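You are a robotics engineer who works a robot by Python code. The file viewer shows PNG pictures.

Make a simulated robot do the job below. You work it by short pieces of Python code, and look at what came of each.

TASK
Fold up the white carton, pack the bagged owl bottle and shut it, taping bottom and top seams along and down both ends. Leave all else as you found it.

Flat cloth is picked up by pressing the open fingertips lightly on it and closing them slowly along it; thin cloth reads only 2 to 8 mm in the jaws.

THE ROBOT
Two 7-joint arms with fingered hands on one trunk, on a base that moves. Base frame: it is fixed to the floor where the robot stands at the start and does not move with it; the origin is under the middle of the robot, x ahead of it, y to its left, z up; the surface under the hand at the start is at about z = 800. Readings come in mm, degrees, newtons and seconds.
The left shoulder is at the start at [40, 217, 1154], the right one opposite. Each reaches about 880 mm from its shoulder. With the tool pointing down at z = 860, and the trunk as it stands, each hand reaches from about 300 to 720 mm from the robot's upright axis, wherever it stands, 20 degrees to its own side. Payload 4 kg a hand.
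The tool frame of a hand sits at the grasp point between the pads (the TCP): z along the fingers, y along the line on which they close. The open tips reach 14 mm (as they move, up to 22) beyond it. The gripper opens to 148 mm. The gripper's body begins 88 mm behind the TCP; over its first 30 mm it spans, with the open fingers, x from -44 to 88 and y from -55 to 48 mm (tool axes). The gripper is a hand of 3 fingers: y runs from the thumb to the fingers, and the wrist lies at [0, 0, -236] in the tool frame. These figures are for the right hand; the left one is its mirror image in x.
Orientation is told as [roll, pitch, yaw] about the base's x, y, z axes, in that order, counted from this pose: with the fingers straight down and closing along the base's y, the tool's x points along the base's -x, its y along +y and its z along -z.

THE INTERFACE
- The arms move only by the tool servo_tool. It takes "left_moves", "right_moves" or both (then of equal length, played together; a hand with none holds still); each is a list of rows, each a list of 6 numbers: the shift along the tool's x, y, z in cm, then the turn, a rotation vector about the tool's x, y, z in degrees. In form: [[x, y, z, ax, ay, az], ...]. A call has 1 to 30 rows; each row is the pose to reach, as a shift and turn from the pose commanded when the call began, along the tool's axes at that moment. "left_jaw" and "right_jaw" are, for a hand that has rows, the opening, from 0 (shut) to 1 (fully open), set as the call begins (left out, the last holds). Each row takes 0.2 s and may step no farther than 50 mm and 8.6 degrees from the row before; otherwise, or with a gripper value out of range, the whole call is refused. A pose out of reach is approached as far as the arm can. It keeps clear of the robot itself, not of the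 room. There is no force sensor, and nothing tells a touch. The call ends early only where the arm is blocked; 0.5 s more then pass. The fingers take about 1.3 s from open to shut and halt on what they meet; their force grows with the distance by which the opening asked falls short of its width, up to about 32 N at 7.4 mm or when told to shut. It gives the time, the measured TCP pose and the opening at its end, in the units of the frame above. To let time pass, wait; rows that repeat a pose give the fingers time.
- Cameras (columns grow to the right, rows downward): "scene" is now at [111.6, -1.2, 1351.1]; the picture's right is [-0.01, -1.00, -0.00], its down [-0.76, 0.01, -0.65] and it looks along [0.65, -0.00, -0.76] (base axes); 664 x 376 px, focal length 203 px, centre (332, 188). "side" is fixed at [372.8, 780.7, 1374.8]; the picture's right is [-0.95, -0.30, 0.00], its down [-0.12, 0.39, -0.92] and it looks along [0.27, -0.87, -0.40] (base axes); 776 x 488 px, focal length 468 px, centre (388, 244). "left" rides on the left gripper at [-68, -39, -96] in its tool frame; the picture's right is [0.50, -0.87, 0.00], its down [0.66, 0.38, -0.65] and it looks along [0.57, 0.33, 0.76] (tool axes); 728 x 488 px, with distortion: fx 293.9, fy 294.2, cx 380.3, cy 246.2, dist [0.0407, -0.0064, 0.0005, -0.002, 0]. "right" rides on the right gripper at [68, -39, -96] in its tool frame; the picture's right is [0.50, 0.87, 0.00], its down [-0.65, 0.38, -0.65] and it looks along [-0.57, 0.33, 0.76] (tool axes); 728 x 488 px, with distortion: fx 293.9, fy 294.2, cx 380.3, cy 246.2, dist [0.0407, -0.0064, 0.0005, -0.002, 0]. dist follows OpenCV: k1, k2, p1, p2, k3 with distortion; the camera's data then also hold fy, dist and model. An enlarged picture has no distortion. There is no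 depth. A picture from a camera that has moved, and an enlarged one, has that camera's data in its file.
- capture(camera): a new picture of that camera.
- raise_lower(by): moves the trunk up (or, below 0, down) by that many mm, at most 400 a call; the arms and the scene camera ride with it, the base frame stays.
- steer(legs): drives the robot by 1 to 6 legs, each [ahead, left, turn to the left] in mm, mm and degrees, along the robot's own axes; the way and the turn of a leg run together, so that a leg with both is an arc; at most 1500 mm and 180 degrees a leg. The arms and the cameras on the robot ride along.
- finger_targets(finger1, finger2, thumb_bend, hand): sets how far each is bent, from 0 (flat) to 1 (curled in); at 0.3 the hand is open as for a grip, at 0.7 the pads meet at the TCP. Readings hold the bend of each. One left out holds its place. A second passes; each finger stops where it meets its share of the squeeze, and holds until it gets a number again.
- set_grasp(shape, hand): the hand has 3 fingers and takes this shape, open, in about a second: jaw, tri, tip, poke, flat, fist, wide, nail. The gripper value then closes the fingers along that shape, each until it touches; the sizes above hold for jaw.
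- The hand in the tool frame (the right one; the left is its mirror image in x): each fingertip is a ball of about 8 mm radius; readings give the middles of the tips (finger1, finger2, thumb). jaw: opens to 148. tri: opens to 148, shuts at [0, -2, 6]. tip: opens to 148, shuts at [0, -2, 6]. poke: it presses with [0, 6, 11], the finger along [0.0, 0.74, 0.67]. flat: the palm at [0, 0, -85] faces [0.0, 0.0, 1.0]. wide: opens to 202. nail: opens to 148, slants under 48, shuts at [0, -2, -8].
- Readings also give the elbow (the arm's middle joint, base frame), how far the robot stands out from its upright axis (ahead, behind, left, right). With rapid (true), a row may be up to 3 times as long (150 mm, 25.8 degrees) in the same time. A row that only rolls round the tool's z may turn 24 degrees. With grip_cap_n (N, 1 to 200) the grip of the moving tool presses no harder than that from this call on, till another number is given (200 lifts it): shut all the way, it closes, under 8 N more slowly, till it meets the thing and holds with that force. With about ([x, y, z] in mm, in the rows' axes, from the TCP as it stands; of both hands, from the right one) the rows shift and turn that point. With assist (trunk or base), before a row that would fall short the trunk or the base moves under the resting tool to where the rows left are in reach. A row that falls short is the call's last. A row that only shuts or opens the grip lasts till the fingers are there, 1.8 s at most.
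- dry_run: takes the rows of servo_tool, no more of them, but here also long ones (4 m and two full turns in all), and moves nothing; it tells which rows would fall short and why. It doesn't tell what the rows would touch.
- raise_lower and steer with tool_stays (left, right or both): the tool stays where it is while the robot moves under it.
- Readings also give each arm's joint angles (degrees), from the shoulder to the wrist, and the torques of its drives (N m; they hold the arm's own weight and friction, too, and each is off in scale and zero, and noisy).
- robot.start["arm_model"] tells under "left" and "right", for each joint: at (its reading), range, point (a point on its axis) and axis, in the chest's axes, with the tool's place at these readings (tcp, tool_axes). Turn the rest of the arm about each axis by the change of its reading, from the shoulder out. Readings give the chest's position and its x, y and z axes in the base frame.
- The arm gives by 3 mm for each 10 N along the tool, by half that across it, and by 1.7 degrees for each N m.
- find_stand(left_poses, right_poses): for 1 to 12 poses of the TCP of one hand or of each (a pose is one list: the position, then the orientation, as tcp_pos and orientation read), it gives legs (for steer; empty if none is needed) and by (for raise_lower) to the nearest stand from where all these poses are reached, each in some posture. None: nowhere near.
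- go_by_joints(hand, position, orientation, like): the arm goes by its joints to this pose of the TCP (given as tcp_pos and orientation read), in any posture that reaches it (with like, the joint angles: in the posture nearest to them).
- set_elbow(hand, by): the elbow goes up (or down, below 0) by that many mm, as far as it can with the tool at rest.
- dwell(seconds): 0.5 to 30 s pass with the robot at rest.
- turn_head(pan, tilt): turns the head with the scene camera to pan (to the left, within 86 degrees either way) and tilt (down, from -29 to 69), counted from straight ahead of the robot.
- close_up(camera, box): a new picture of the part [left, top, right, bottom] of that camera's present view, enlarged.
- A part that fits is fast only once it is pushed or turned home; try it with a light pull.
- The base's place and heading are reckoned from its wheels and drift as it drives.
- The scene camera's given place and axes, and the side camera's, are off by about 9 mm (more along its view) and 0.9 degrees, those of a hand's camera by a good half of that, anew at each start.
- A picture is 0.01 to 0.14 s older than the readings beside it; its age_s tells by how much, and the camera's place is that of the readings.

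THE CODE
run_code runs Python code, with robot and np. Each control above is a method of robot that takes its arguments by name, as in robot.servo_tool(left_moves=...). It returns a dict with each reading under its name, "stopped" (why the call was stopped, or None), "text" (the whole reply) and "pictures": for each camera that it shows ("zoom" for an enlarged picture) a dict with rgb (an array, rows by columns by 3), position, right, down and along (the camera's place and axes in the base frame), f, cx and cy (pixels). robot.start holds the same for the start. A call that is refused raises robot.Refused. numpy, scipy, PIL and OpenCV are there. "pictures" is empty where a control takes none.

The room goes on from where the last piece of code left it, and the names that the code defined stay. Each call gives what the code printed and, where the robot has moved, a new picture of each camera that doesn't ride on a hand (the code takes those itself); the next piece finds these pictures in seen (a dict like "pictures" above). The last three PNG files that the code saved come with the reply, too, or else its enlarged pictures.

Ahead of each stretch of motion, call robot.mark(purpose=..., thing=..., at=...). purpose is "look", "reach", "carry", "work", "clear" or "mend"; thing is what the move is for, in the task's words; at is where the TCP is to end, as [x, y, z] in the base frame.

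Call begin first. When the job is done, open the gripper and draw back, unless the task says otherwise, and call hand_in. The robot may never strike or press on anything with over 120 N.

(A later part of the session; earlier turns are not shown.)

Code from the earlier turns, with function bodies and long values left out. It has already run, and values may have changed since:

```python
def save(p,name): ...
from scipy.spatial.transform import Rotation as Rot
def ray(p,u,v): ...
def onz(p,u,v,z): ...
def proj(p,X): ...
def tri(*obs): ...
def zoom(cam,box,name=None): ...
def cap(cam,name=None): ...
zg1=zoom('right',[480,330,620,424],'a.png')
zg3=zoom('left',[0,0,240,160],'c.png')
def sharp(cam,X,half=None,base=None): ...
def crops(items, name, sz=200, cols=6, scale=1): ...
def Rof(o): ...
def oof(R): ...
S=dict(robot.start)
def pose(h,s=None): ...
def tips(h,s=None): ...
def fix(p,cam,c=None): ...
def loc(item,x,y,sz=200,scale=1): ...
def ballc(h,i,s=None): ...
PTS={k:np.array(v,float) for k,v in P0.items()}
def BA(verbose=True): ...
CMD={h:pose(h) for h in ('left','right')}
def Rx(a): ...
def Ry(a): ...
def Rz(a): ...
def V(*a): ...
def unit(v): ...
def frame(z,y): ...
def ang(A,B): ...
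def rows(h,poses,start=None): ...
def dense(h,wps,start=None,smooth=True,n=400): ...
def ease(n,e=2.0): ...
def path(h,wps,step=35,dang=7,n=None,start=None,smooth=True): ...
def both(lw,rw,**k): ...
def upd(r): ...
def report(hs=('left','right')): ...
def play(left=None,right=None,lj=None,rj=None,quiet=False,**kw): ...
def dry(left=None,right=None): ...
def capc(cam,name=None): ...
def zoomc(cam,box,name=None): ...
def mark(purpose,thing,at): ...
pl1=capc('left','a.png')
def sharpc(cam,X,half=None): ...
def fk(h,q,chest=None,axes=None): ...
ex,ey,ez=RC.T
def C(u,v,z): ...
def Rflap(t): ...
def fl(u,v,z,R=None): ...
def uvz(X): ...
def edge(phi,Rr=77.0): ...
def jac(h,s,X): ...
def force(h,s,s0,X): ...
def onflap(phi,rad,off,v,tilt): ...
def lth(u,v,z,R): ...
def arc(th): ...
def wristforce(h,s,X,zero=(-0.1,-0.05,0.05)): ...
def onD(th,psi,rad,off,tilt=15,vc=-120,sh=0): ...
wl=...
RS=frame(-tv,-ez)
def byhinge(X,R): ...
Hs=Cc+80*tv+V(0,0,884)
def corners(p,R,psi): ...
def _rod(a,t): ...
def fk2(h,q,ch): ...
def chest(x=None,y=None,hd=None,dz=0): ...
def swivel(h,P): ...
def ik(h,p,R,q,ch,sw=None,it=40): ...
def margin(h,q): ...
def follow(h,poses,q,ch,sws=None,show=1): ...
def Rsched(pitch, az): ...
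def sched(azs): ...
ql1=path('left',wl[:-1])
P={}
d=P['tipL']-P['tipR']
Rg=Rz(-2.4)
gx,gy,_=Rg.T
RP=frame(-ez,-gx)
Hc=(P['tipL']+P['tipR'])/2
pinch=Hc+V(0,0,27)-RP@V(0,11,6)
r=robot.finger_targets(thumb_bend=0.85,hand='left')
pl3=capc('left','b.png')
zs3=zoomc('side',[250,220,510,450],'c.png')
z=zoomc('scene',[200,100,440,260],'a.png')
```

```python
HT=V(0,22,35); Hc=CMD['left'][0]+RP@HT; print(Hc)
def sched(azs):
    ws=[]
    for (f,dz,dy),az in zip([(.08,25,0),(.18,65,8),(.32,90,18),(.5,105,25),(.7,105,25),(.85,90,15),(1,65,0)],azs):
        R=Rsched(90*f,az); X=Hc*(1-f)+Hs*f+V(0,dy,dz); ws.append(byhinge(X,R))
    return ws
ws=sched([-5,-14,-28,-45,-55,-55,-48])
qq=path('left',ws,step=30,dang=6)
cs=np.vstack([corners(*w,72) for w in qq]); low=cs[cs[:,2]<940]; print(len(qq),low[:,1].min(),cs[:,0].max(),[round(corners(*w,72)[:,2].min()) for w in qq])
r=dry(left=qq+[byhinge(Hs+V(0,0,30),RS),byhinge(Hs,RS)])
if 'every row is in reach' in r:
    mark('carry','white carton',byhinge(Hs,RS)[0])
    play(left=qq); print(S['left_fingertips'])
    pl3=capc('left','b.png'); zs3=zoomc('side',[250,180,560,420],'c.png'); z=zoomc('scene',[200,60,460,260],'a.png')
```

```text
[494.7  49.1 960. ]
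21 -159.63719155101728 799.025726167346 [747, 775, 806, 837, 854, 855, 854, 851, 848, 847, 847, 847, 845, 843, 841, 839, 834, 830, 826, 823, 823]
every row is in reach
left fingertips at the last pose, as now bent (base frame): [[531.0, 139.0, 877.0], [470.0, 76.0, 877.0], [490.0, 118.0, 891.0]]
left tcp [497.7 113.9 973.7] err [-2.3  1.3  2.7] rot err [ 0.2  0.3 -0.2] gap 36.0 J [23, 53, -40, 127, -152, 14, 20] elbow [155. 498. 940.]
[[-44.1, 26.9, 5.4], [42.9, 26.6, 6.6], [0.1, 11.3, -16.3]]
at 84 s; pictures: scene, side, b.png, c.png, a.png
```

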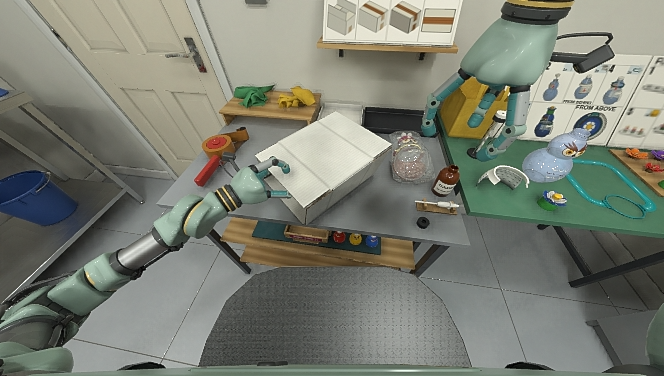

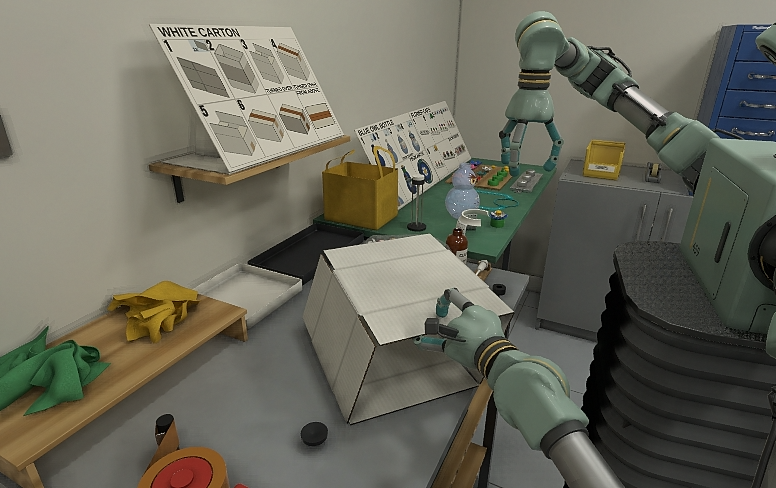

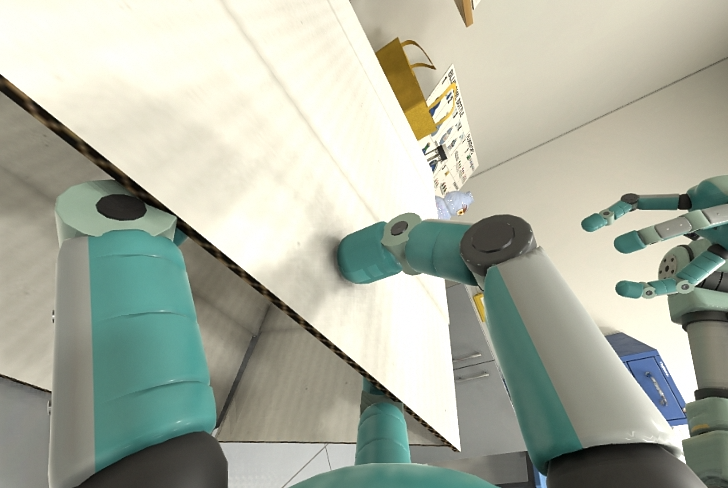

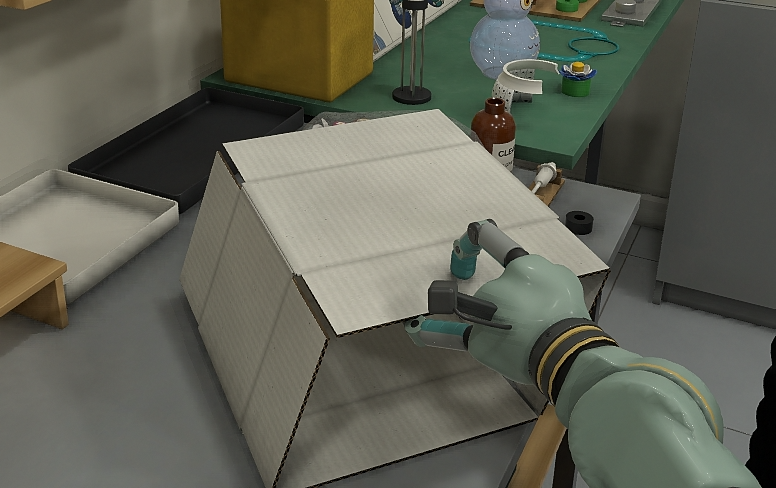

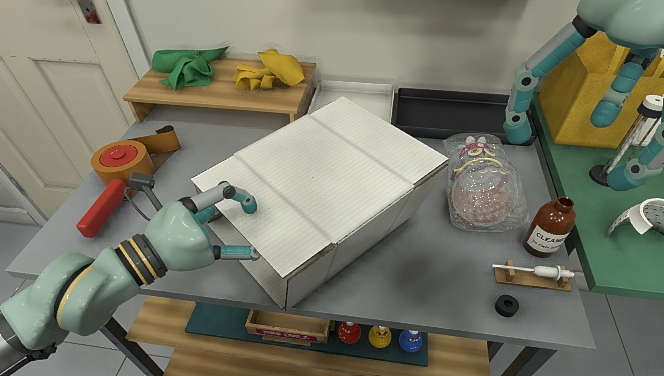

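```python
pLm,RLm=pose('left'); rv=unit(RLm[:,2]*V(1,1,0)); sv2=np.cross(ez,rv)
Hn=pLm+RLm@HT; print('H',Hn)
def rsz(X): d=np.array(X)-Hn; return V(d@rv,d@sv2,X[2])
for k,ob in {'farTipR':[(z,449,159),(zs3,437,110)],'farTipL':[(z,345,96),(zs3,223,144)],'hingeR':[(z,333,244),(zs3,556,217)],'hingeL':[(z,233,156),(zs3,297,274)],'flapR':[(z,282,277),(zs3,610,268),(pl3,459,449)],'flapL':[(z,191,180),(zs3,337,336)],'Bbot':[(z,288,308),(zs3,540,413)]}.items():
    X,e=tri(*ob); print(k,X,rsz(X),e)
for u,v in [(537,420),(276,490),(400,455)]: print(onz(zs3,u,v,801),rsz(onz(zs3,u,v,801)))
zs4=zoomc('side',[290,290,500,430],'c.png'); z4=zoomc('scene',[280,150,400,235],'a.png')
```

```text
H [520.9  87.9 951.5]
farTipR [ 581.9 -170.8  970.7] [ 233.5 -126.9  970.7] [0.1, 0.1]
farTipL [766.8 -14.5 971.7] [240.2 115.  971.7] [1.0, 1.0]
hingeR [428.2   6.4 956.3] [  -1.1 -123.4  956.3] [1.8, 1.8]
hingeL [614.7 168.8 956.7] [  2.2 123.9 956.7] [2.0, 2.0]
flapR [378.1  68.2 952.4] [ -80.5 -119.6  952.4] [1.5, 1.3, 2.6]
flapL [561.8 226.3 950.1] [-75.9 122.8 950.1] [0.5, 0.5]
Bbot [421.2  81.4 799.9] [-61.7 -78.7 799.9] [1.4, 1.4]
[421.1  93.9 801. ] [-71.  -70.4 801. ]
[608.7 242.4 801. ] [-56.7 168.4 801. ]
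[524.5 173.4 801. ] [-61.4  59.7 801. ]
at 84 s; pictures: c.png, a.png
```

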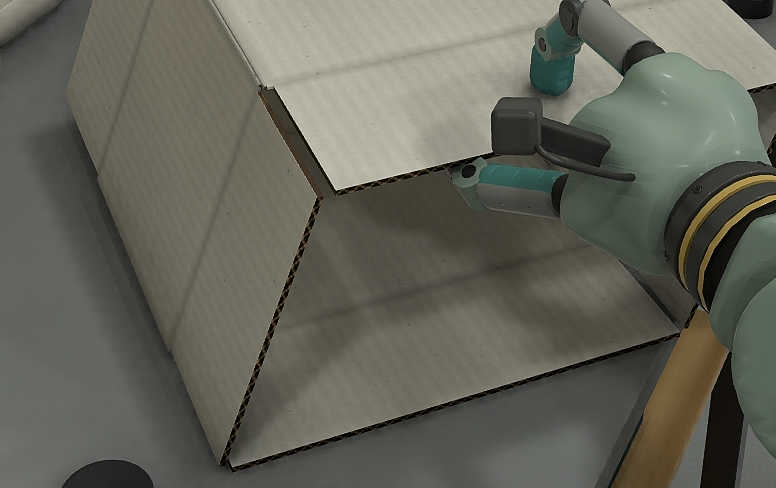

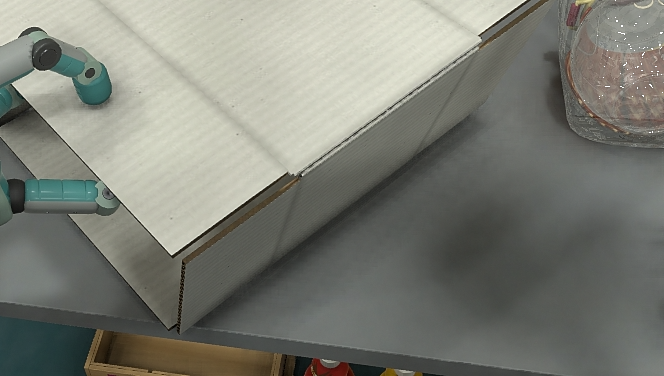

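```python
g=zoomc('scene',[185,120,265,195]); g2=zoomc('side',[120,400,260,488]); g1=fix(zg1,'right')
def top(u,v,z): return onz(g,u,v,z)
print('roller',tri((g,420,43),(g2,248,111),(g1,108,366)))
print('blade tip',tri((g,386,49),(g2,196,196),(g1,160,371)))
print('hub',tri((g,286,110),(g2,342,433),(g1,376,329)))
for zz in (838,842,846): print(zz,[top(u,v,zz) for u,v in [(176,302),(200,306),(272,180),(298,181)]])
print('handle bottom corner',[top(u,v,815) for u,v in [(221,333),(195,334),(313,215)]])
print('plate',[top(u,v,803) for u,v in [(319,236),(453,96),(302,236)]])
print('roll rim',[np.linalg.norm(onz(g,u,v,853)[:2]-PTS['hub'][:2]) for u,v in [(215,133),(361,98),(260,160),(300,75)]])
print('roller rim',[np.linalg.norm(onz(g2,u,v,854)[:2]-onz(g2,248,111,854)[:2]) for u,v in [(199,122),(297,100),(262,78),(232,144)]])
plh=fix(zg3,'left'); print('butt top L',tri((g,176,302),(plh,108,390)),'butt top R',tri((g,200,306),(plh,133,394)),'butt bot R',tri((g,221,333),(plh,211,355)))
print(pl1['position'],[onz(pl1,u,v,zz) for u,v,zz in [(218,283,815),(197,318,842),(0,70,815),(42,85,803)]])
g3=zoomc('side',[150,440,270,488],'b.png'); save(g2,'a.png')
```

```text
roller (array([847.9, 376. , 853.2]), [0.8, 0.8, 0.5])
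blade tip (array([840.4, 403. , 852.5]), [0.4, 0.6, 0.2])
hub (array([753.5, 451.9, 855.4]), [0.9, 1.0, 1.5])
838 [array([569.4, 466.4, 838. ]), array([565.7, 448.8, 838. ]), array([692.6, 448.6, 838. ]), array([691.3, 428.7, 838. ])]
842 [array([565.7, 462.7, 842. ]), array([562. , 445.2, 842. ]), array([688., 445., 842.]), array([686.7, 425.3, 842. ])]
846 [array([562.1, 459. , 846. ]), array([558.4, 441.6, 846. ]), array([683.3, 441.4, 846. ]), array([682. , 421.8, 846. ])]
handle bottom corner [array([561.7, 444.5, 815. ]), array([561. , 461.9, 815. ]), array([679.1, 422.9, 815. ])]
plate [array([668.8, 419.8, 803. ]), array([842.8, 363.7, 803. ]), array([668.9, 432.8, 803. ])]
roll rim [np.float64(53.51725202760602), np.float64(52.913747346328), np.float64(56.28569188740921), np.float64(50.39121679160627)]
roller rim [np.float64(11.969124713678172), np.float64(12.09590828952278), np.float64(11.999995918928354), np.float64(11.588684610417072)]
butt top L (array([567.8, 464.5, 838.9]), [0.8, 0.8]) butt top R (array([559.8, 444.1, 847.1]), [2.7, 2.7]) butt bot R (array([560.8, 443.7, 816.1]), [0.1, 0.1])
[627.4 283.3 939.2] [array([564.6, 443.7, 815. ]), array([565.7, 442. , 842. ]), array([679. , 411.7, 815. ]), array([673.4, 416.7, 803. ])]
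at 84 s; pictures: b.png, a.png
```

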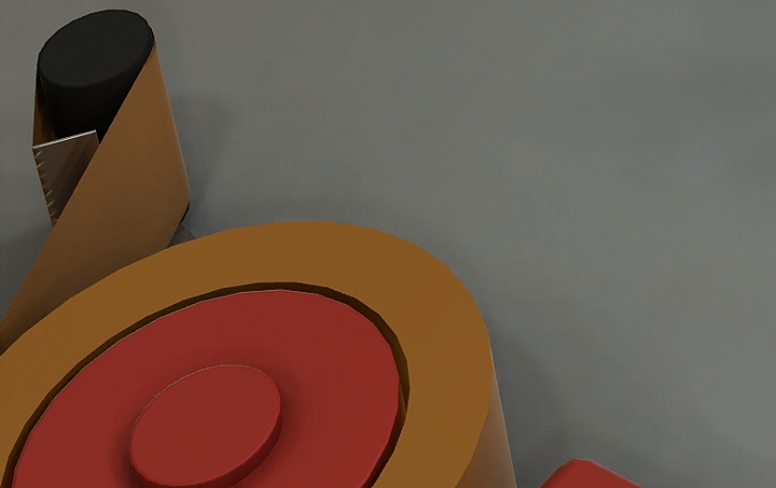

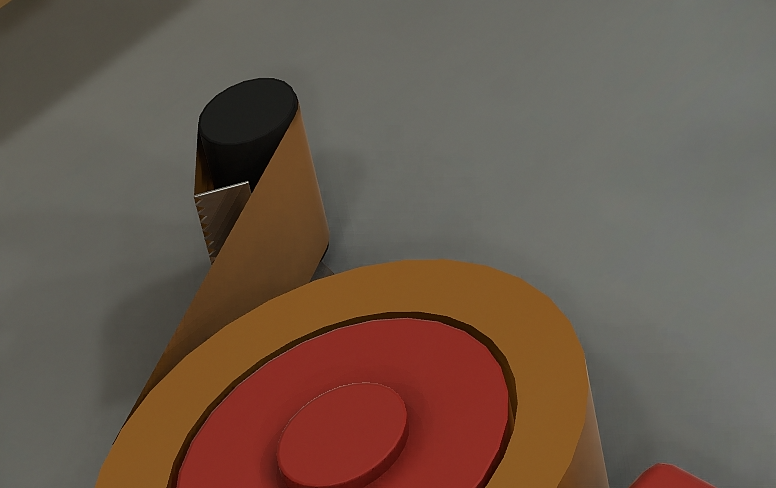

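```python
from scipy.optimize import differential_evolution
nT=V(0.9875,-0.158,0); eT=V(0.158,0.9875,0); E0=V(412,0,0)
def segd(a,b,c,d):
    t=np.linspace(0,1,9)[:,None]; P=a+(b-a)*t; v=d-c
    u=np.clip((P-c)@v/max(v@v,1e-9),0,1)[:,None]; return np.linalg.norm(P-(c+u*v),axis=1).min()
def elbow(h,sh,wr,sw):
    u=wr-sh; D=np.linalg.norm(u); u=u/D; D=min(D,643.9)
    a=(365**2-279**2+D*D)/(2*D); r=np.sqrt(max(365**2-a*a,0))
    d=unit(-ez+(ez@u)*u); o=np.cross(u,d)*(1 if h=='left' else -1); s=np.radians(sw)
    return sh+a*u+r*(np.cos(s)*d+np.sin(s)*o)
def gunpts(near,s,sr,zr,e):
    e=np.radians(e); h=np.cos(e)*s+np.sin(e)*ez; n=-np.sin(e)*s+np.cos(e)*ez; r0=near+sr*s+zr*ez
    return r0,h,n
def evalstand(x,top=1033,verbose=False,b2=None):
    al,cy,dm,bl,bd,hd,dz,sh_,swr=x
    s=V(np.cos(np.radians(al)),np.sin(np.radians(al)),0); t=np.cross(ez,s)
    Cc=E0+cy*eT+(126*abs(s@nT)+82*abs(t@nT)+dm)*nT; near=Cc-126*s
    B=E0+bl*eT-bd*nT; Rb=Rz(hd); zs=1148+dz
    SL=B+Rb@V(40,217,0)+zs*ez; SR=B+Rb@V(40,-217,0)+zs*ez; m={}
    def put(k,v): m[k]=min(m.get(k,1e9),v)
    for ph,(sr,zr,e) in [(1,(-12,-55,90)),(1,(25,12,85)),(2,(25,12,85)),(2,(130,12,60)),(2,(252,12,40)),(2,(264,-55,38))]:
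        r0,h,n=gunpts(near,s,sr,top+zr,e); G=r0+217*h+32*n; WL=G+236*t; EL=elbow('left',SL,WL,80)
        D=np.linalg.norm(WL-SL); put('Lnear',D-235); put('Lfar',622-D)
        put('Lbend',(112-np.degrees(np.arccos(unit(WL-EL)@(-t))))*4)
        WR=near+(sh_*s if ph==1 else (sh_-30)*s-134*t)+(top+250)*ez; ER=elbow('right',SR,WR,swr)
        put('Rfar',622-np.linalg.norm(WR-SR))
        for a,b,r in [(WR,ER,48),(ER,SR,62)]:
            put('gun',segd(a,b,r0+168*h+32*n,r0+293*h+32*n)-r-20); put('roll',segd(a,b,r0+105*h+60*n,r0+106*h+60*n)-r-58)
            put('hands',segd(a,b,G+20*t,WL)-r-65)
        for a,b,r in [(G,WL,60),(WL,EL,50),(r0+168*h+32*n,r0+293*h+32*n,20)]:
            put('chest',segd(a,b,B+(zs-100)*ez,B+(zs+250)*ez)-r-150)
            for p in (a,b): put('plat',max(np.linalg.norm((p-B)[:2])-235-r,p[2]-r-(zs-113)))
    if verbose: print('Cc',Cc,'base',B,{k:round(v) for k,v in m.items()})
    return -min(m.values())
bnds=[(-20,50),(20,160),(15,60),(-150,450),(295,420),(-50,20),(-100,180),(110,215),(70,115)]
res=differential_evolution(evalstand,bnds,maxiter=25,popsize=10,seed=1,polish=False); print(res.x,res.fun); evalstand(res.x,verbose=True)
```

```text
[ 37.1  53.7  30.4 -31.9 296.3  14.7  69.4 197.8 103.5] -11.379946465949047
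Cc [595.1  25.1   0. ] base [114.4  15.3   0. ] {'Lnear': 18, 'Lfar': 11, 'Lbend': 198, 'Rfar': 101, 'gun': 35, 'roll': 55, 'hands': 11, 'chest': 14, 'plat': 31}
at 84 s; pictures: none, as the robot has not moved
```

```python
import time; t0=time.time()
for al in (-9,10,25,40,55):
    b=list(bnds); b[0]=(al-.1,al+.1); b[5]=(-55,45); b[3]=(-350,450)
    res=differential_evolution(evalstand,b,maxiter=22,popsize=7,seed=2,polish=False); print(res.x,round(res.fun)); evalstand(res.x,verbose=True)
    if time.time()-t0>100: break
print(time.time()-t0)
```

```text
[ -8.9  73.1  16.1 261.9 295.6 -32.5 -77.4 180.9  82.3] 1
Cc [564.1  49.7   0. ] base [161.5 305.3   0. ] {'Lnear': -1, 'Lfar': 0, 'Lbend': 206, 'Rfar': 39, 'gun': 28, 'roll': 18, 'hands': 3, 'chest': 58, 'plat': 168}
[ 10.1  80.3  19.  212.2 295.6 -12.3  35.5 183.7  83. ] -11
Cc [587.6  53.3   0. ] base [153.6 256.2   0. ] {'Lnear': 12, 'Lfar': 15, 'Lbend': 192, 'Rfar': 108, 'gun': 39, 'roll': 25, 'hands': 11, 'chest': 15, 'plat': 64}
[ 24.9  87.9  28.4 100.  297.8   3.   66.4 192.8 103.4] -12
Cc [602.4  58.6   0. ] base [133.8 145.8   0. ] {'Lnear': 14, 'Lfar': 13, 'Lbend': 196, 'Rfar': 110, 'gun': 37, 'roll': 56, 'hands': 13, 'chest': 12, 'plat': 34}
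[ 40.   60.   24.9 -55.5 295.5  17.5  65.8 200.4 100.3] -12
Cc [588.7  32.5   0. ] base [111.4  -8.2   0. ] {'Lnear': 13, 'Lfar': 13, 'Lbend': 197, 'Rfar': 98, 'gun': 36, 'roll': 50, 'hands': 12, 'chest': 15, 'plat': 34}
[  54.9   83.3   23.3 -101.   305.8   33.    86.4  213.8  110.3] -8
Cc [575.5  58.3   0. ] base [ 94.1 -51.4   0. ] {'Lnear': 60, 'Lfar': 8, 'Lbend': 198, 'Rfar': 90, 'gun': 9, 'roll': 54, 'hands': 9, 'chest': 8, 'plat': 14}
34.79871654510498
at 84 s; pictures: none, as the robot has not moved
```

```python
CMD['left']=pose('left'); HT=V(0,20,35)
H0=CMD['left'][0]+CMD['left'][1]@HT; H1=V(565,52,1115)
ws=[]
for f,zz,pit,az in [(.05,968,78,-53),(.2,1000,63,-57),(.45,1048,45,-56),(.65,1080,28,-53),(.85,1104,12,-51),(1,1115,0,-50)]:
    X=H0*(1-f)+H1*f; X[2]=zz; ws.append(byhinge(X,Rsched(pit,az)))
qq=path('left',ws,step=22,dang=5.5); r=dry(left=qq); print(len(qq))
if 'every row is in reach' in r:
    mark('carry','white carton',qq[-1][0])
    play(left=qq); print(S['left_fingertips'])
    pl3=capc('left','b.png'); zs3=zoomc('side',[250,180,560,420],'c.png'); z=zoomc('scene',[200,60,460,260],'a.png')
```

```text
every row is in reach
left fingertips at the last pose, as now bent (base frame): [[595.0, 85.0, 1143.0], [528.0, 28.0, 1143.0], [571.0, 45.0, 1165.0]]
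19
left tcp [ 578.7   34.9 1148.8] err [ 0.8 -1.8 -1.2] rot err [-0.  -0.1  0.2] gap 37.2 J [119, 4, -102, 50, -107, 126, -48] elbow [ 362.  213. 1322.]
[[-44.3, 34.3, 5.7], [44.0, 32.4, 5.5], [-0.7, 18.5, -17.7]]
at 88 s; pictures: scene, side, b.png, c.png, a.png
```

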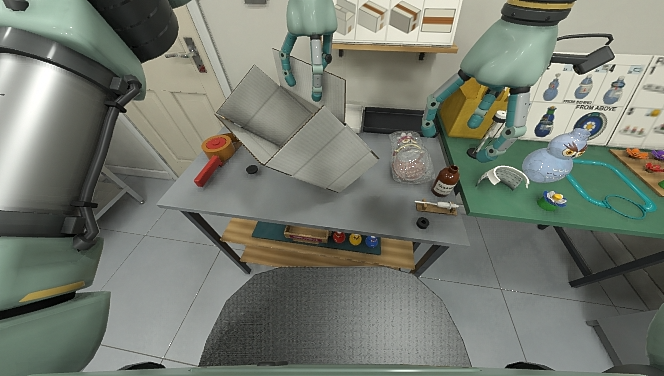

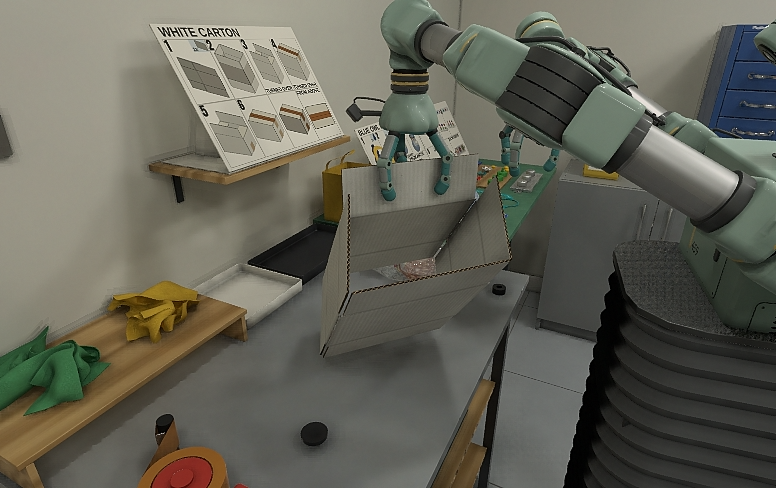

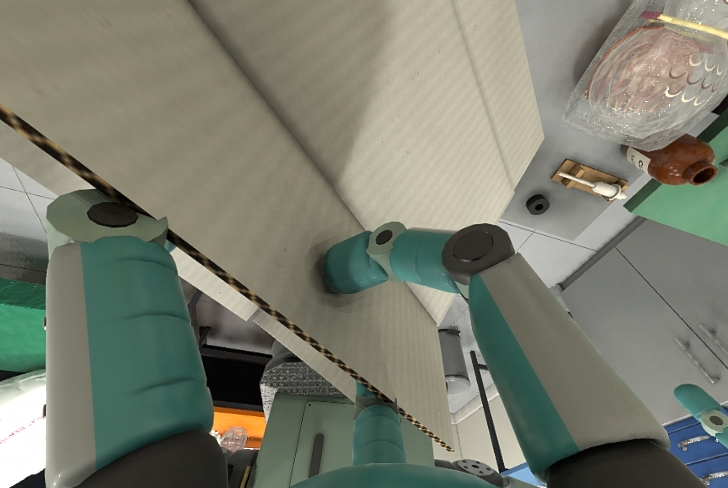

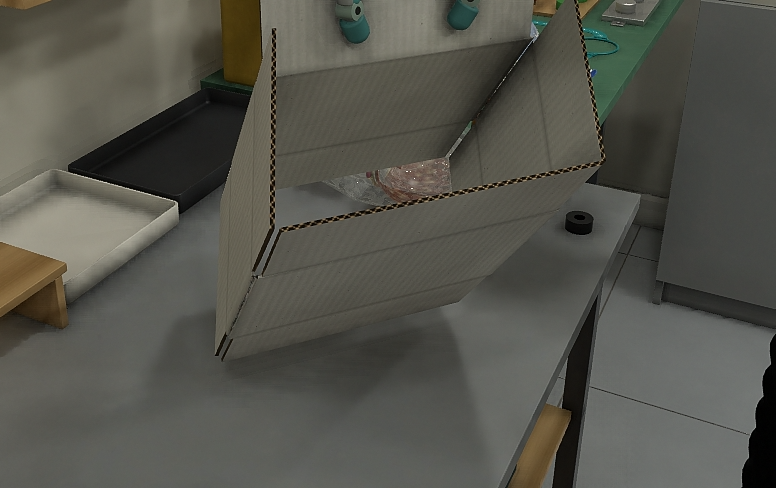

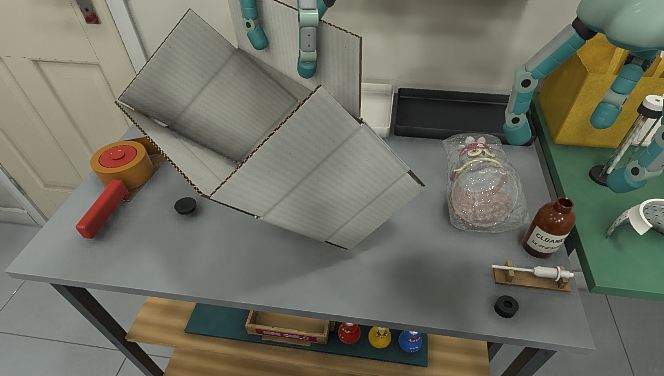

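```python
pLm,RLm=pose('left'); rv=V(np.cos(np.radians(-50)),np.sin(np.radians(-50)),0); sv2=np.cross(ez,rv)
Hn=pLm+RLm@V(0,24,35); print('H',Hn)
Q={}
for k,ob in {'AbotR':[(z,347,249),(zs3,461,301)],'AtopR':[(z,208,196),(zs3,603,161)],'AtopL':[(z,117,103),(zs3,280,231)],'DbotR':[(z,424,185),(pl3,544,138)],'DtopR':[(z,361,36),(pl3,452,451)],'DhingeR':[(z,360,118),(pl3,438,330),(zs3,532,38)],'BtopD':[(z,320,86),(zs3,577,1)]}.items():
    X,e=tri(*ob); Q[k]=X; print(k,X,rsz(X),e)
o,d=ray(zs3,222,360); X=o+d*(Q['AbotR'][2]-o[2])/d[2]; print('AbotL',X,rsz(X))
d=rsz(Q['AtopR'])-rsz(Q['AbotR']); print(np.degrees(np.arctan2(-d[0],d[2])),np.linalg.norm(d))
```

```text
H [ 563.3   53.2 1113.8]
AbotR [515.3 -15.8 835.8] [ 22.1 -81.1 835.8] [0.9, 0.9]
AtopR [ 391.6  129.3 1076.2] [-168.7  -82.6 1076.2] [0.1, 0.1]
AtopL [ 577.7  290.9 1071.9] [-172.8  163.8 1071.9] [0.5, 0.5]
DbotR [ 565.8 -137.3  934.3] [ 147.6 -120.6  934.3] [0.3, 0.3]
DtopR [ 473.   -21.5 1193.9] [  -0.8 -117.2 1193.9] [0.9, 0.9]
DhingeR [ 468.1  -25.3 1114.2] [  -1.  -123.4 1114.2] [1.0, 2.0, 1.8]
BtopD [ 432.1   15.7 1164.5] [ -55.6 -124.7 1164.5] [4.3, 4.3]
AbotL [699.9 145.3 835.8] [ 17.2 163.8 835.8]
38.422792150438134 306.87710696853327
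at 88 s; pictures: none, as the robot has not moved
```

```python
za=zoomc('scene',[200,220,450,300],'a.png'); zb_=zoomc('side',[440,350,600,488],'b.png')
print(S['stands out'],S['robot x, y, heading'],S['trunk travel left (down, up)'])
print(zb_['f'],za['f'])
```

```text
[686.0, 276.0, 286.0, 524.0] [-0.3, -0.1, -0.0] [-318.0, 188.0]
1655.0 538.5
at 88 s; pictures: a.png, b.png
```

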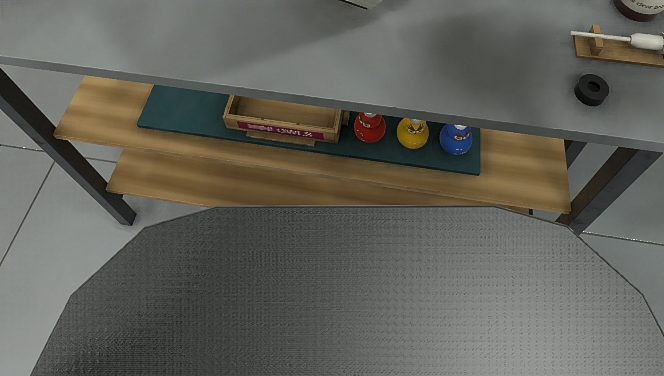

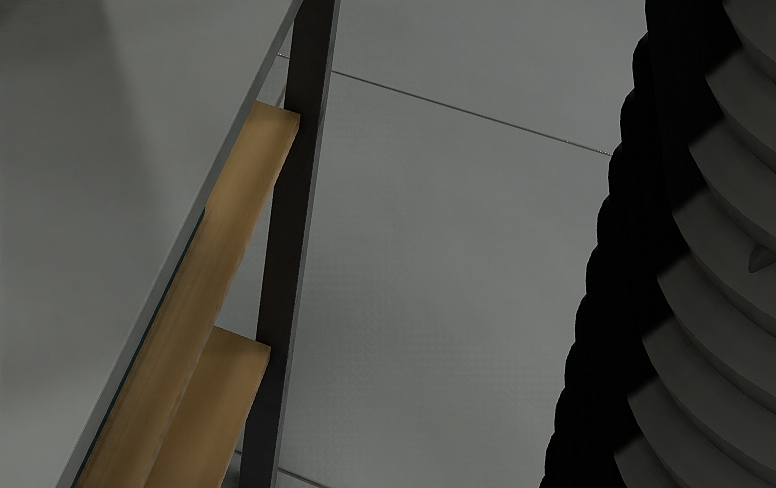

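```python
X,e=tri((za,569,212),(zb_,299,116)); print(X,e,(X-E0)@nT)
print([((onz(za,u,v,X[2])-E0)@nT) for u,v in [(55,135),(300,172)]])
for zz in (150,200,250): print(zz,(onz(za,108,189,zz)-E0)@nT,(onz(zb_,270,348,zz)-E0)@nT)
print('leg foot',onz(za,130,225,0),(onz(za,130,225,0)-E0)@nT)
print(evalstand([40,60,24.9,-55.5,303,17,60,200,100],verbose=True))
```

```text
[ 404.6 -344.1  456.1] [2.0, 2.0] 47.05978338708863
[np.float64(43.353134148132966), np.float64(43.67608131895399)]
150 58.71958069528588 57.46382842727794
200 43.7518723213267 48.57168661745479
250 28.784163947367322 39.6795448076317
leg foot [528.2 538.5   0. ] 29.689634613506797
Cc [588.8  32.5   0. ] base [104.   -6.9   0. ] {'Lnear': 18, 'Lfar': 9, 'Lbend': 201, 'Rfar': 89, 'gun': 33, 'roll': 46, 'hands': 7, 'chest': 21, 'plat': 40}
-7.157472656856754
at 88 s; pictures: none, as the robot has not moved
```

```python
mark('carry','white carton',pose('left')[0])
r=robot.steer(legs=[[110,-24.6,17]],tool_stays='both'); upd(r); print(r['stopped'],S['robot x, y, heading'],S['chest position']); report()
CMD={h:pose(h) for h in CMD}
zs3=zoomc('side',[250,180,560,420],'c.png'); z=zoomc('scene',[220,60,560,290],'a.png')
```

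```text
None [110.7, -10.2, 17.2] [116.0, -8.7, 1148.3]
left tcp [ 577.3   36.7 1148.8] err [-0.6  0.  -1.2] rot err [0.1 0.1 0.7] gap 37.2 J [120, -4, -91, 68, -102, 122, -35] elbow [ 399.  251. 1335.]
right tcp [ 400.1 -218.2 1137.5] err [1.2 1.3 1.2] rot err [0.1 0.2 0. ] gap 84.2 J [132, 66, -76, 140, -89, 136, 95] elbow [ 429. -477. 1272.]
at 92 s; pictures: scene, side, c.png, a.png
```

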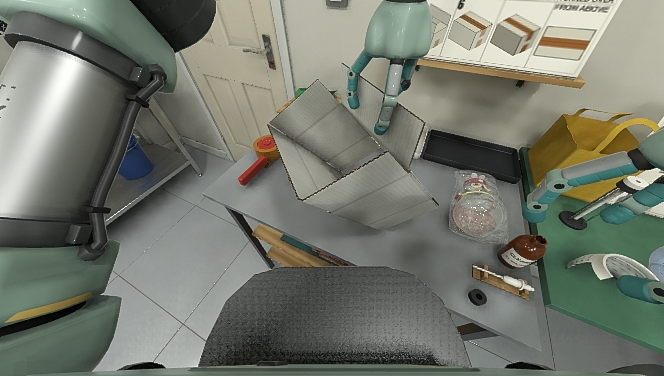

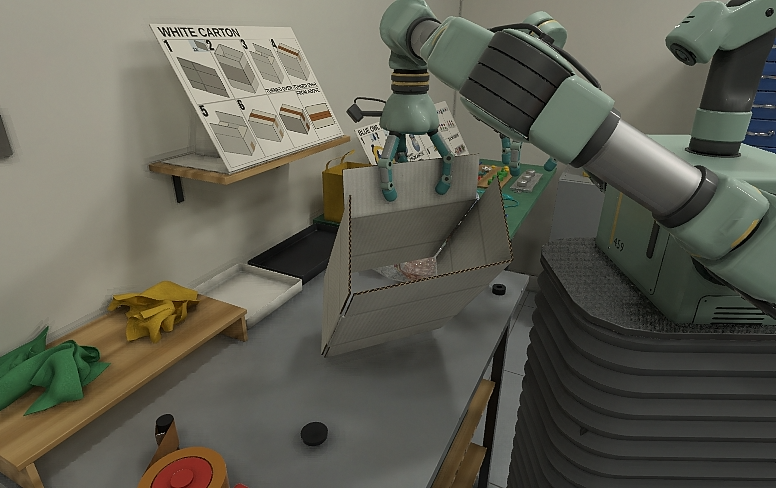

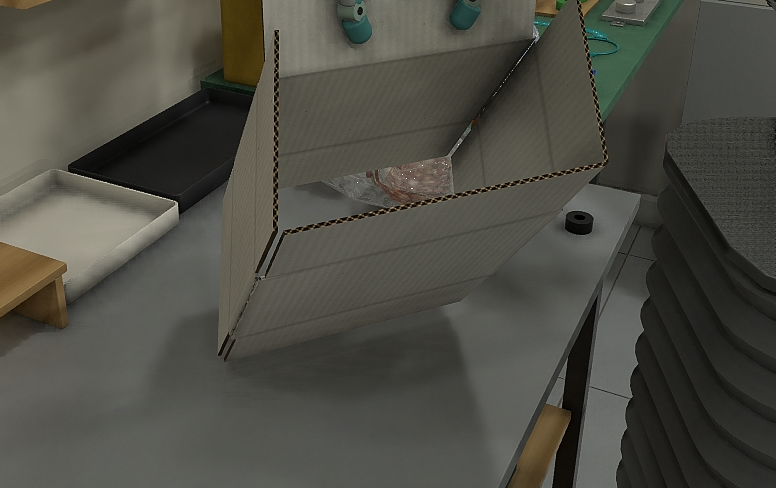

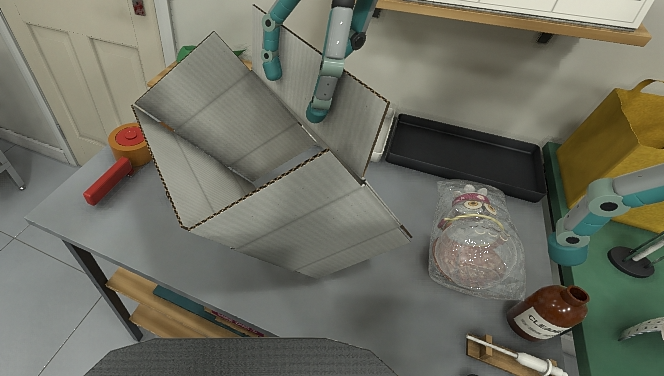

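```python
HT=V(0,24,35); RHg=CMD['left'][1]
Ed=V(624,-41,0)-155*rv
def onarc(d,ov): return byhinge(Ed+d*rv+ez*(801+np.sqrt(279**2-d*d)-ov),RHg)
w=[byhinge(Ed-14*rv+ez*1096,RHg),onarc(-20,3)]
qq=path('left',w,step=25)
qq+=path('left',[onarc(0,6),onarc(40,7),onarc(75,7),onarc(100,6)],start=qq[-1],step=18)
r=dry(left=qq+[onarc(130,3),onarc(155,1)])
if 'every row is in reach' in r:
    mark('carry','white carton',onarc(155,1)[0])
    play(left=qq); print(S['left_fingertips'])
    zs3=zoomc('side',[250,180,560,420],'c.png'); z=zoomc('scene',[220,60,560,290],'a.png')
```

```text
left hand would fall short: row 17 (row 17: joint 2 at its end (1 is at the shoulder); short by 10.0 mm and 1.0 degrees; the last pose is in reach with the trunk moved by 100.0 mm; with assist the robot looks for a place from which the rows are in reach)
left fingertips at the last pose, as now bent (base frame): [[651.0, -5.0, 1062.0], [584.0, -62.0, 1062.0], [628.0, -46.0, 1085.0]]
at 92 s; pictures: scene, side
```

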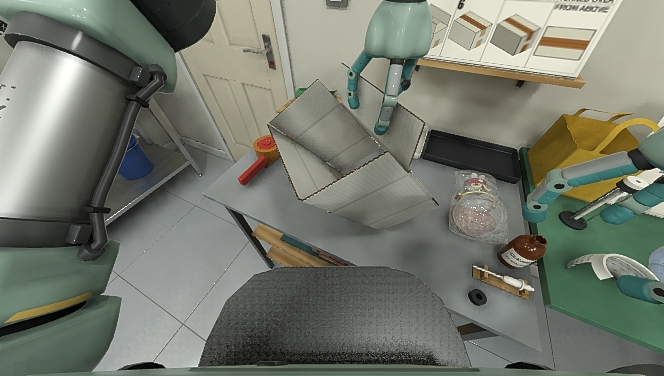

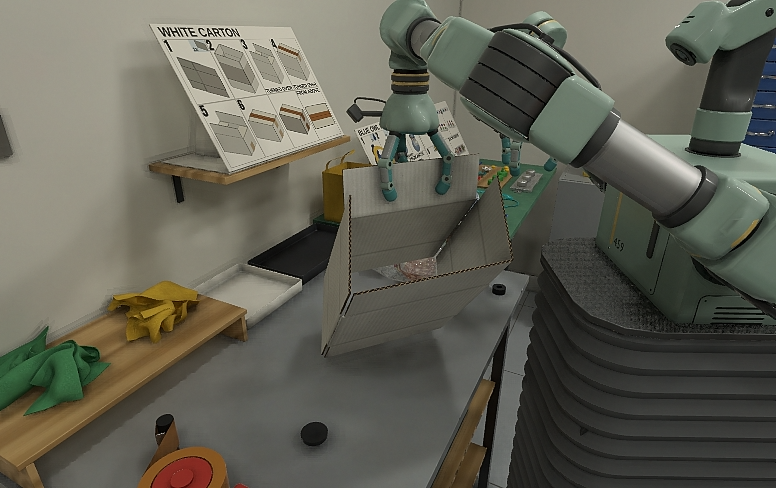

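```python
mark('carry','white carton',onarc(155,1)[0])
r=robot.raise_lower(by=80,tool_stays='both'); upd(r); print(r['stopped']); report()
CMD={h:pose(h) for h in CMD}
qq=path('left',w,step=25)
qq+=path('left',[onarc(0,6),onarc(40,7),onarc(75,7),onarc(100,6)],start=qq[-1],step=18)
r=dry(left=qq+[onarc(130,3),onarc(155,1)])
if 'every row is in reach' in r:
    play(left=qq); print(S['left_fingertips'])
    zs3=zoomc('side',[250,180,560,420],'c.png'); z=zoomc('scene',[220,60,560,290],'a.png')
```

```text
None
left tcp [ 577.3   36.9 1148.8] err [0.  0.2 0. ] rot err [-0.1  0.2 -0.2] gap 37.2 J [118, -3, -91, 71, -103, 119, -31] elbow [ 408.  260. 1342.]
right tcp [ 400.2 -218.1 1137.4] err [ 0.1  0.1 -0.1] rot err [0. 0. 0.] gap 84.2 J [129, 68, -77, 144, -88, 132, 98] elbow [ 428. -482. 1284.]
left hand would fall short: row 17 (row 17: joint 2 at its end (1 is at the shoulder); short by 6.0 mm and 0.0 degrees; the last pose is in reach with the trunk moved by 50.0 mm; with assist the robot looks for a place from which the rows are in reach)
left fingertips at the last pose, as now bent (base frame): [[651.0, -5.0, 1062.0], [585.0, -62.0, 1062.0], [628.0, -46.0, 1085.0]]
at 93 s; pictures: scene, side
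```

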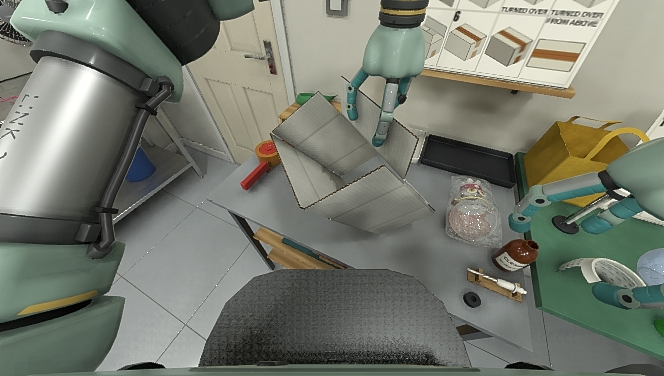

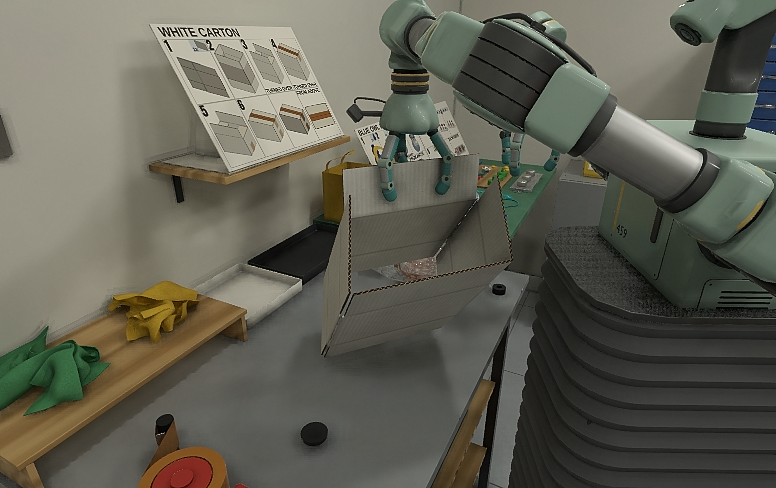

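```python
print(S['chest position'],S['trunk travel left (down, up)'])
def onarc(d,ov,tl=0): return byhinge(Ed+d*rv+ez*(801+np.sqrt(279**2-d*d)-ov),Rot.from_rotvec(-np.radians(tl)*sv2).as_matrix()@RHg)
print(onarc(155,1,6)[1][:,2]@rv)
r=dry(left=qq+[onarc(130,3,3),onarc(155,1,6)])
if 'every row is in reach' in r:
    play(left=qq); print(S['left_fingertips'])
    zs3=zoomc('side',[250,180,560,420],'c.png'); z=zoomc('scene',[220,60,560,290],'a.png')
```

```text
[115.4, -9.5, 1172.3] [-344.0, 161.0]
0.10279266632814789
every row is in reach
left fingertips at the last pose, as now bent (base frame): [[649.0, -3.0, 1061.0], [583.0, -60.0, 1061.0], [625.0, -42.0, 1085.0]]
left tcp [ 604.5  -18.5 1092.9] err [ 0.2 -1.4  2.5] rot err [0.5 0.2 0. ] gap 37.8 J [112, -13, -94, 62, -104, 114, -30] elbow [ 430.  198. 1306.]
[[-44.3, 34.3, 5.7], [44.2, 34.7, 4.9], [-0.6, 18.0, -19.7]]
at 96 s; pictures: scene, side, c.png, a.png
```

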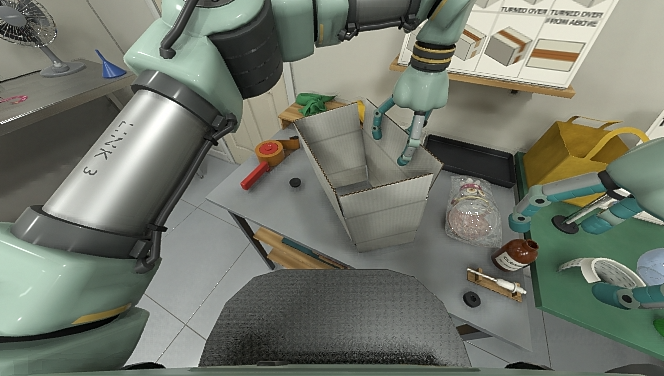

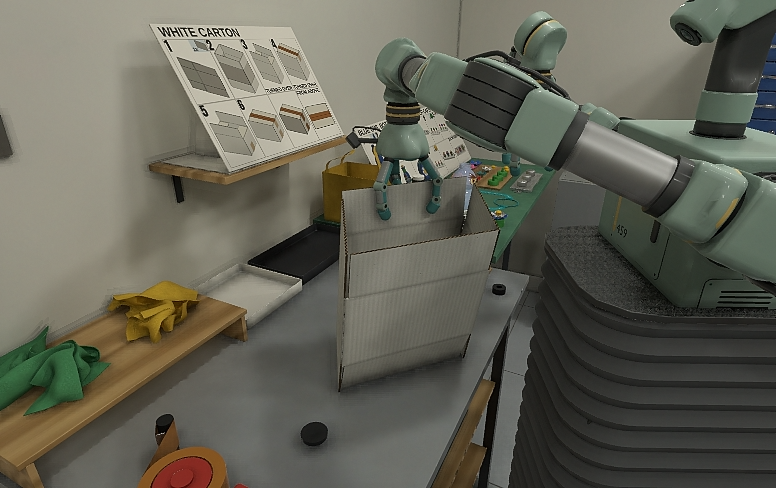

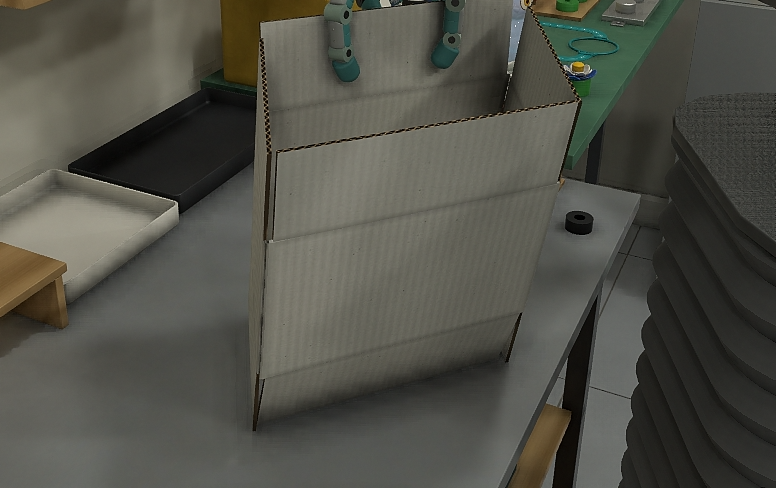

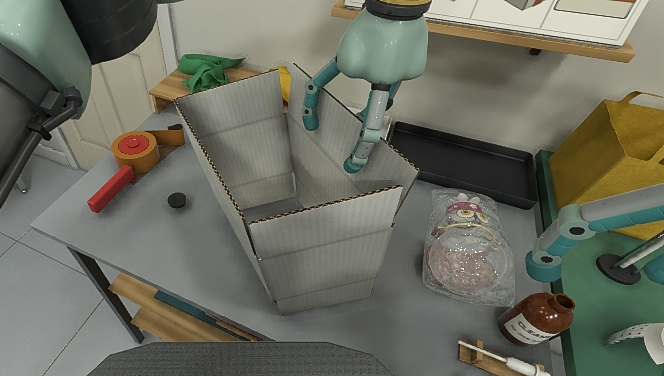

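```python
qq=path('left',[onarc(130,3,3),onarc(158,0,6)],step=16)
play(left=qq); print(S['left_fingertips'],S['left_joint torques'])
zs3=zoomc('side',[250,180,560,420],'c.png'); z=zoomc('scene',[220,60,560,290],'a.png'); pl3=capc('left','b.png')
```

```text
left tcp [ 639.6  -58.7 1069.5] err [ 0.4 -0.1  1.3] rot err [0.4 0.1 0. ] gap 37.9 J [108, -19, -93, 52, -106, 107, -30] elbow [ 432.  165. 1278.]
[[-44.3, 34.3, 5.7], [44.2, 34.7, 4.9], [0.7, 18.7, -18.6]] [15.32, 2.76, 4.13, -1.03, 0.15, -0.13, -0.04]
at 98 s; pictures: scene, side, c.png, a.png, b.png
```

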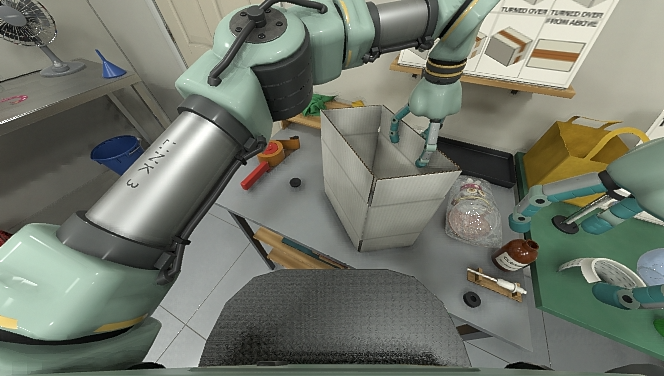

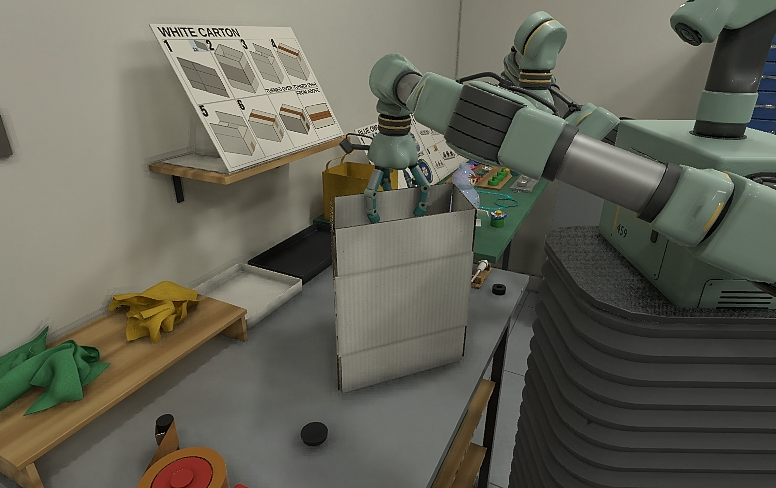

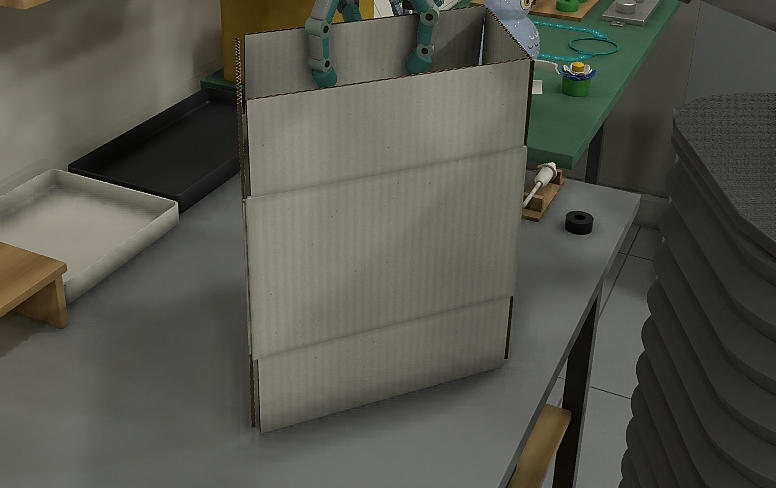

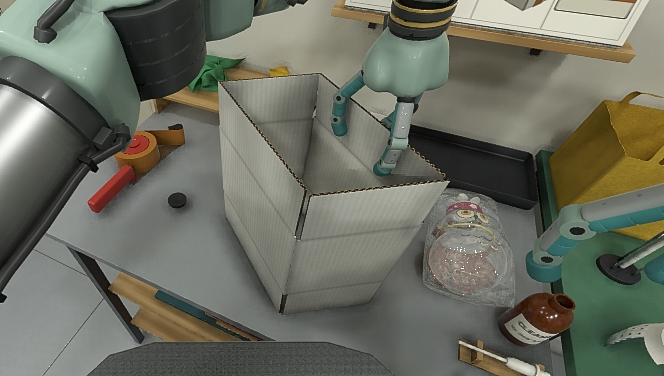

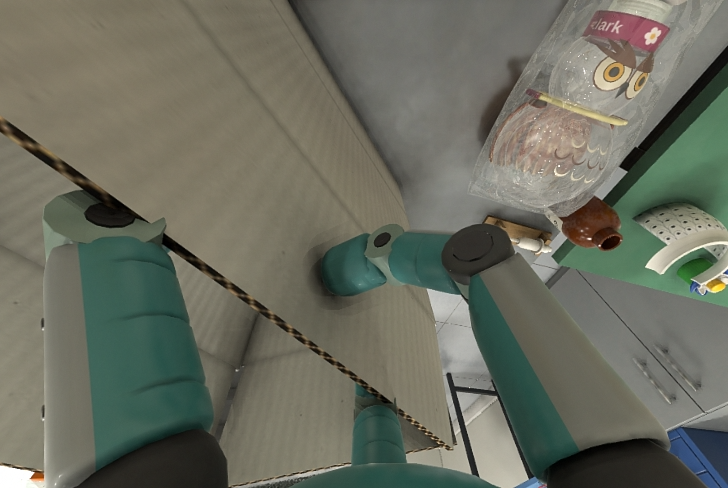

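```python
Q={}
for k,ob in {'A_top_far':[(z,219,81),(zs3,248,99)],'A_top_near':[(z,305,187),(zs3,528,58)],'A_rim_near':[(z,298,238),(zs3,526,146)],'A_bot_near':[(z,280,313),(zs3,504,365)],'D_top_near':[(z,447,179),(zs3,485,6),(pl3,452,448)],'C_top_D':[(z,320,73),(zs3,237,37)],'B_top_A':[(z,310,195),(zs3,533,62)],'A_bot_far':[(z,225,215),(zs3,261,433)]}.items():
    X,e=tri(*ob); Q[k]=X; print(k,X,e)
print('H',pose('left')[0]+pose('left')[1]@HT)
print([onz(zs3,u,v,801) for u,v in [(261,433),(504,365)]],[onz(z,u,v,801) for u,v in [(280,313),(369,302)]])
d=Q['A_top_far']-Q['A_top_near']; print(np.degrees(np.arctan2(d[1],d[0])),np.linalg.norm(d))
d=Q['D_top_near']-Q['A_top_near']; print(np.degrees(np.arctan2(d[1],d[0])),np.linalg.norm(d))
```

```text
A_top_far [ 645.   184.8 1113. ] [0.2, 0.2]
A_top_near [ 464.5   28.3 1113.4] [1.2, 1.2]
A_rim_near [ 459.9   23.6 1031.4] [0.4, 0.4]
A_bot_near [462.6  25.2 800.2] [0.5, 0.5]
D_top_near [ 526.4 -115.9 1109.3] [0.5, 0.7, 0.6]
C_top_D [ 716.6   46.7 1109.4] [0.4, 0.4]
B_top_A [ 460.8   21.4 1107.7] [0.9, 0.9]
A_bot_far [644.9 187.2 802.3] [0.2, 0.2]
H [ 626.3  -43.1 1032.4]
[array([645.8, 185.7, 801. ]), array([462. ,  26.7, 801. ])] [array([462.7,  25.1, 801. ]), array([ 528.8, -122.7,  801. ])]
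40.94303311626065 238.94670817519238
-66.76628128599644 156.8892515424124
at 98 s; pictures: none, as the robot has not moved
```

```python
pl0,Rl0=CMD['left']
mark('clear','white carton',pl0+V(0,0,90))
play(left=[(pl0,Rl0)]*3+[(pl0+V(0,0,4),Rl0)],lj=0.568,quiet=True)
r=robot.raise_lower(by=90); upd(r); print(r['stopped'],S['chest position']); CMD={h:pose(h) for h in CMD}; report()
zs3=zoomc('side',[250,150,560,420],'c.png'); z=zoomc('scene',[240,90,540,290],'a.png')
```

```text
None [116.3, -10.5, 1265.3]
left tcp [ 640.6  -59.5 1161.9] err [0. 0. 0.] rot err [0. 0. 0.] gap 84.5 J [108, -18, -91, 52, -107, 108, -30] elbow [ 435.  169. 1367.]
right tcp [ 399.7 -219.7 1227.1] err [0. 0. 0.] rot err [0. 0. 0.] gap 84.2 J [128, 68, -76, 144, -88, 132, 98] elbow [ 428. -479. 1374.]
at 101 s; pictures: scene, side, c.png, a.png
```

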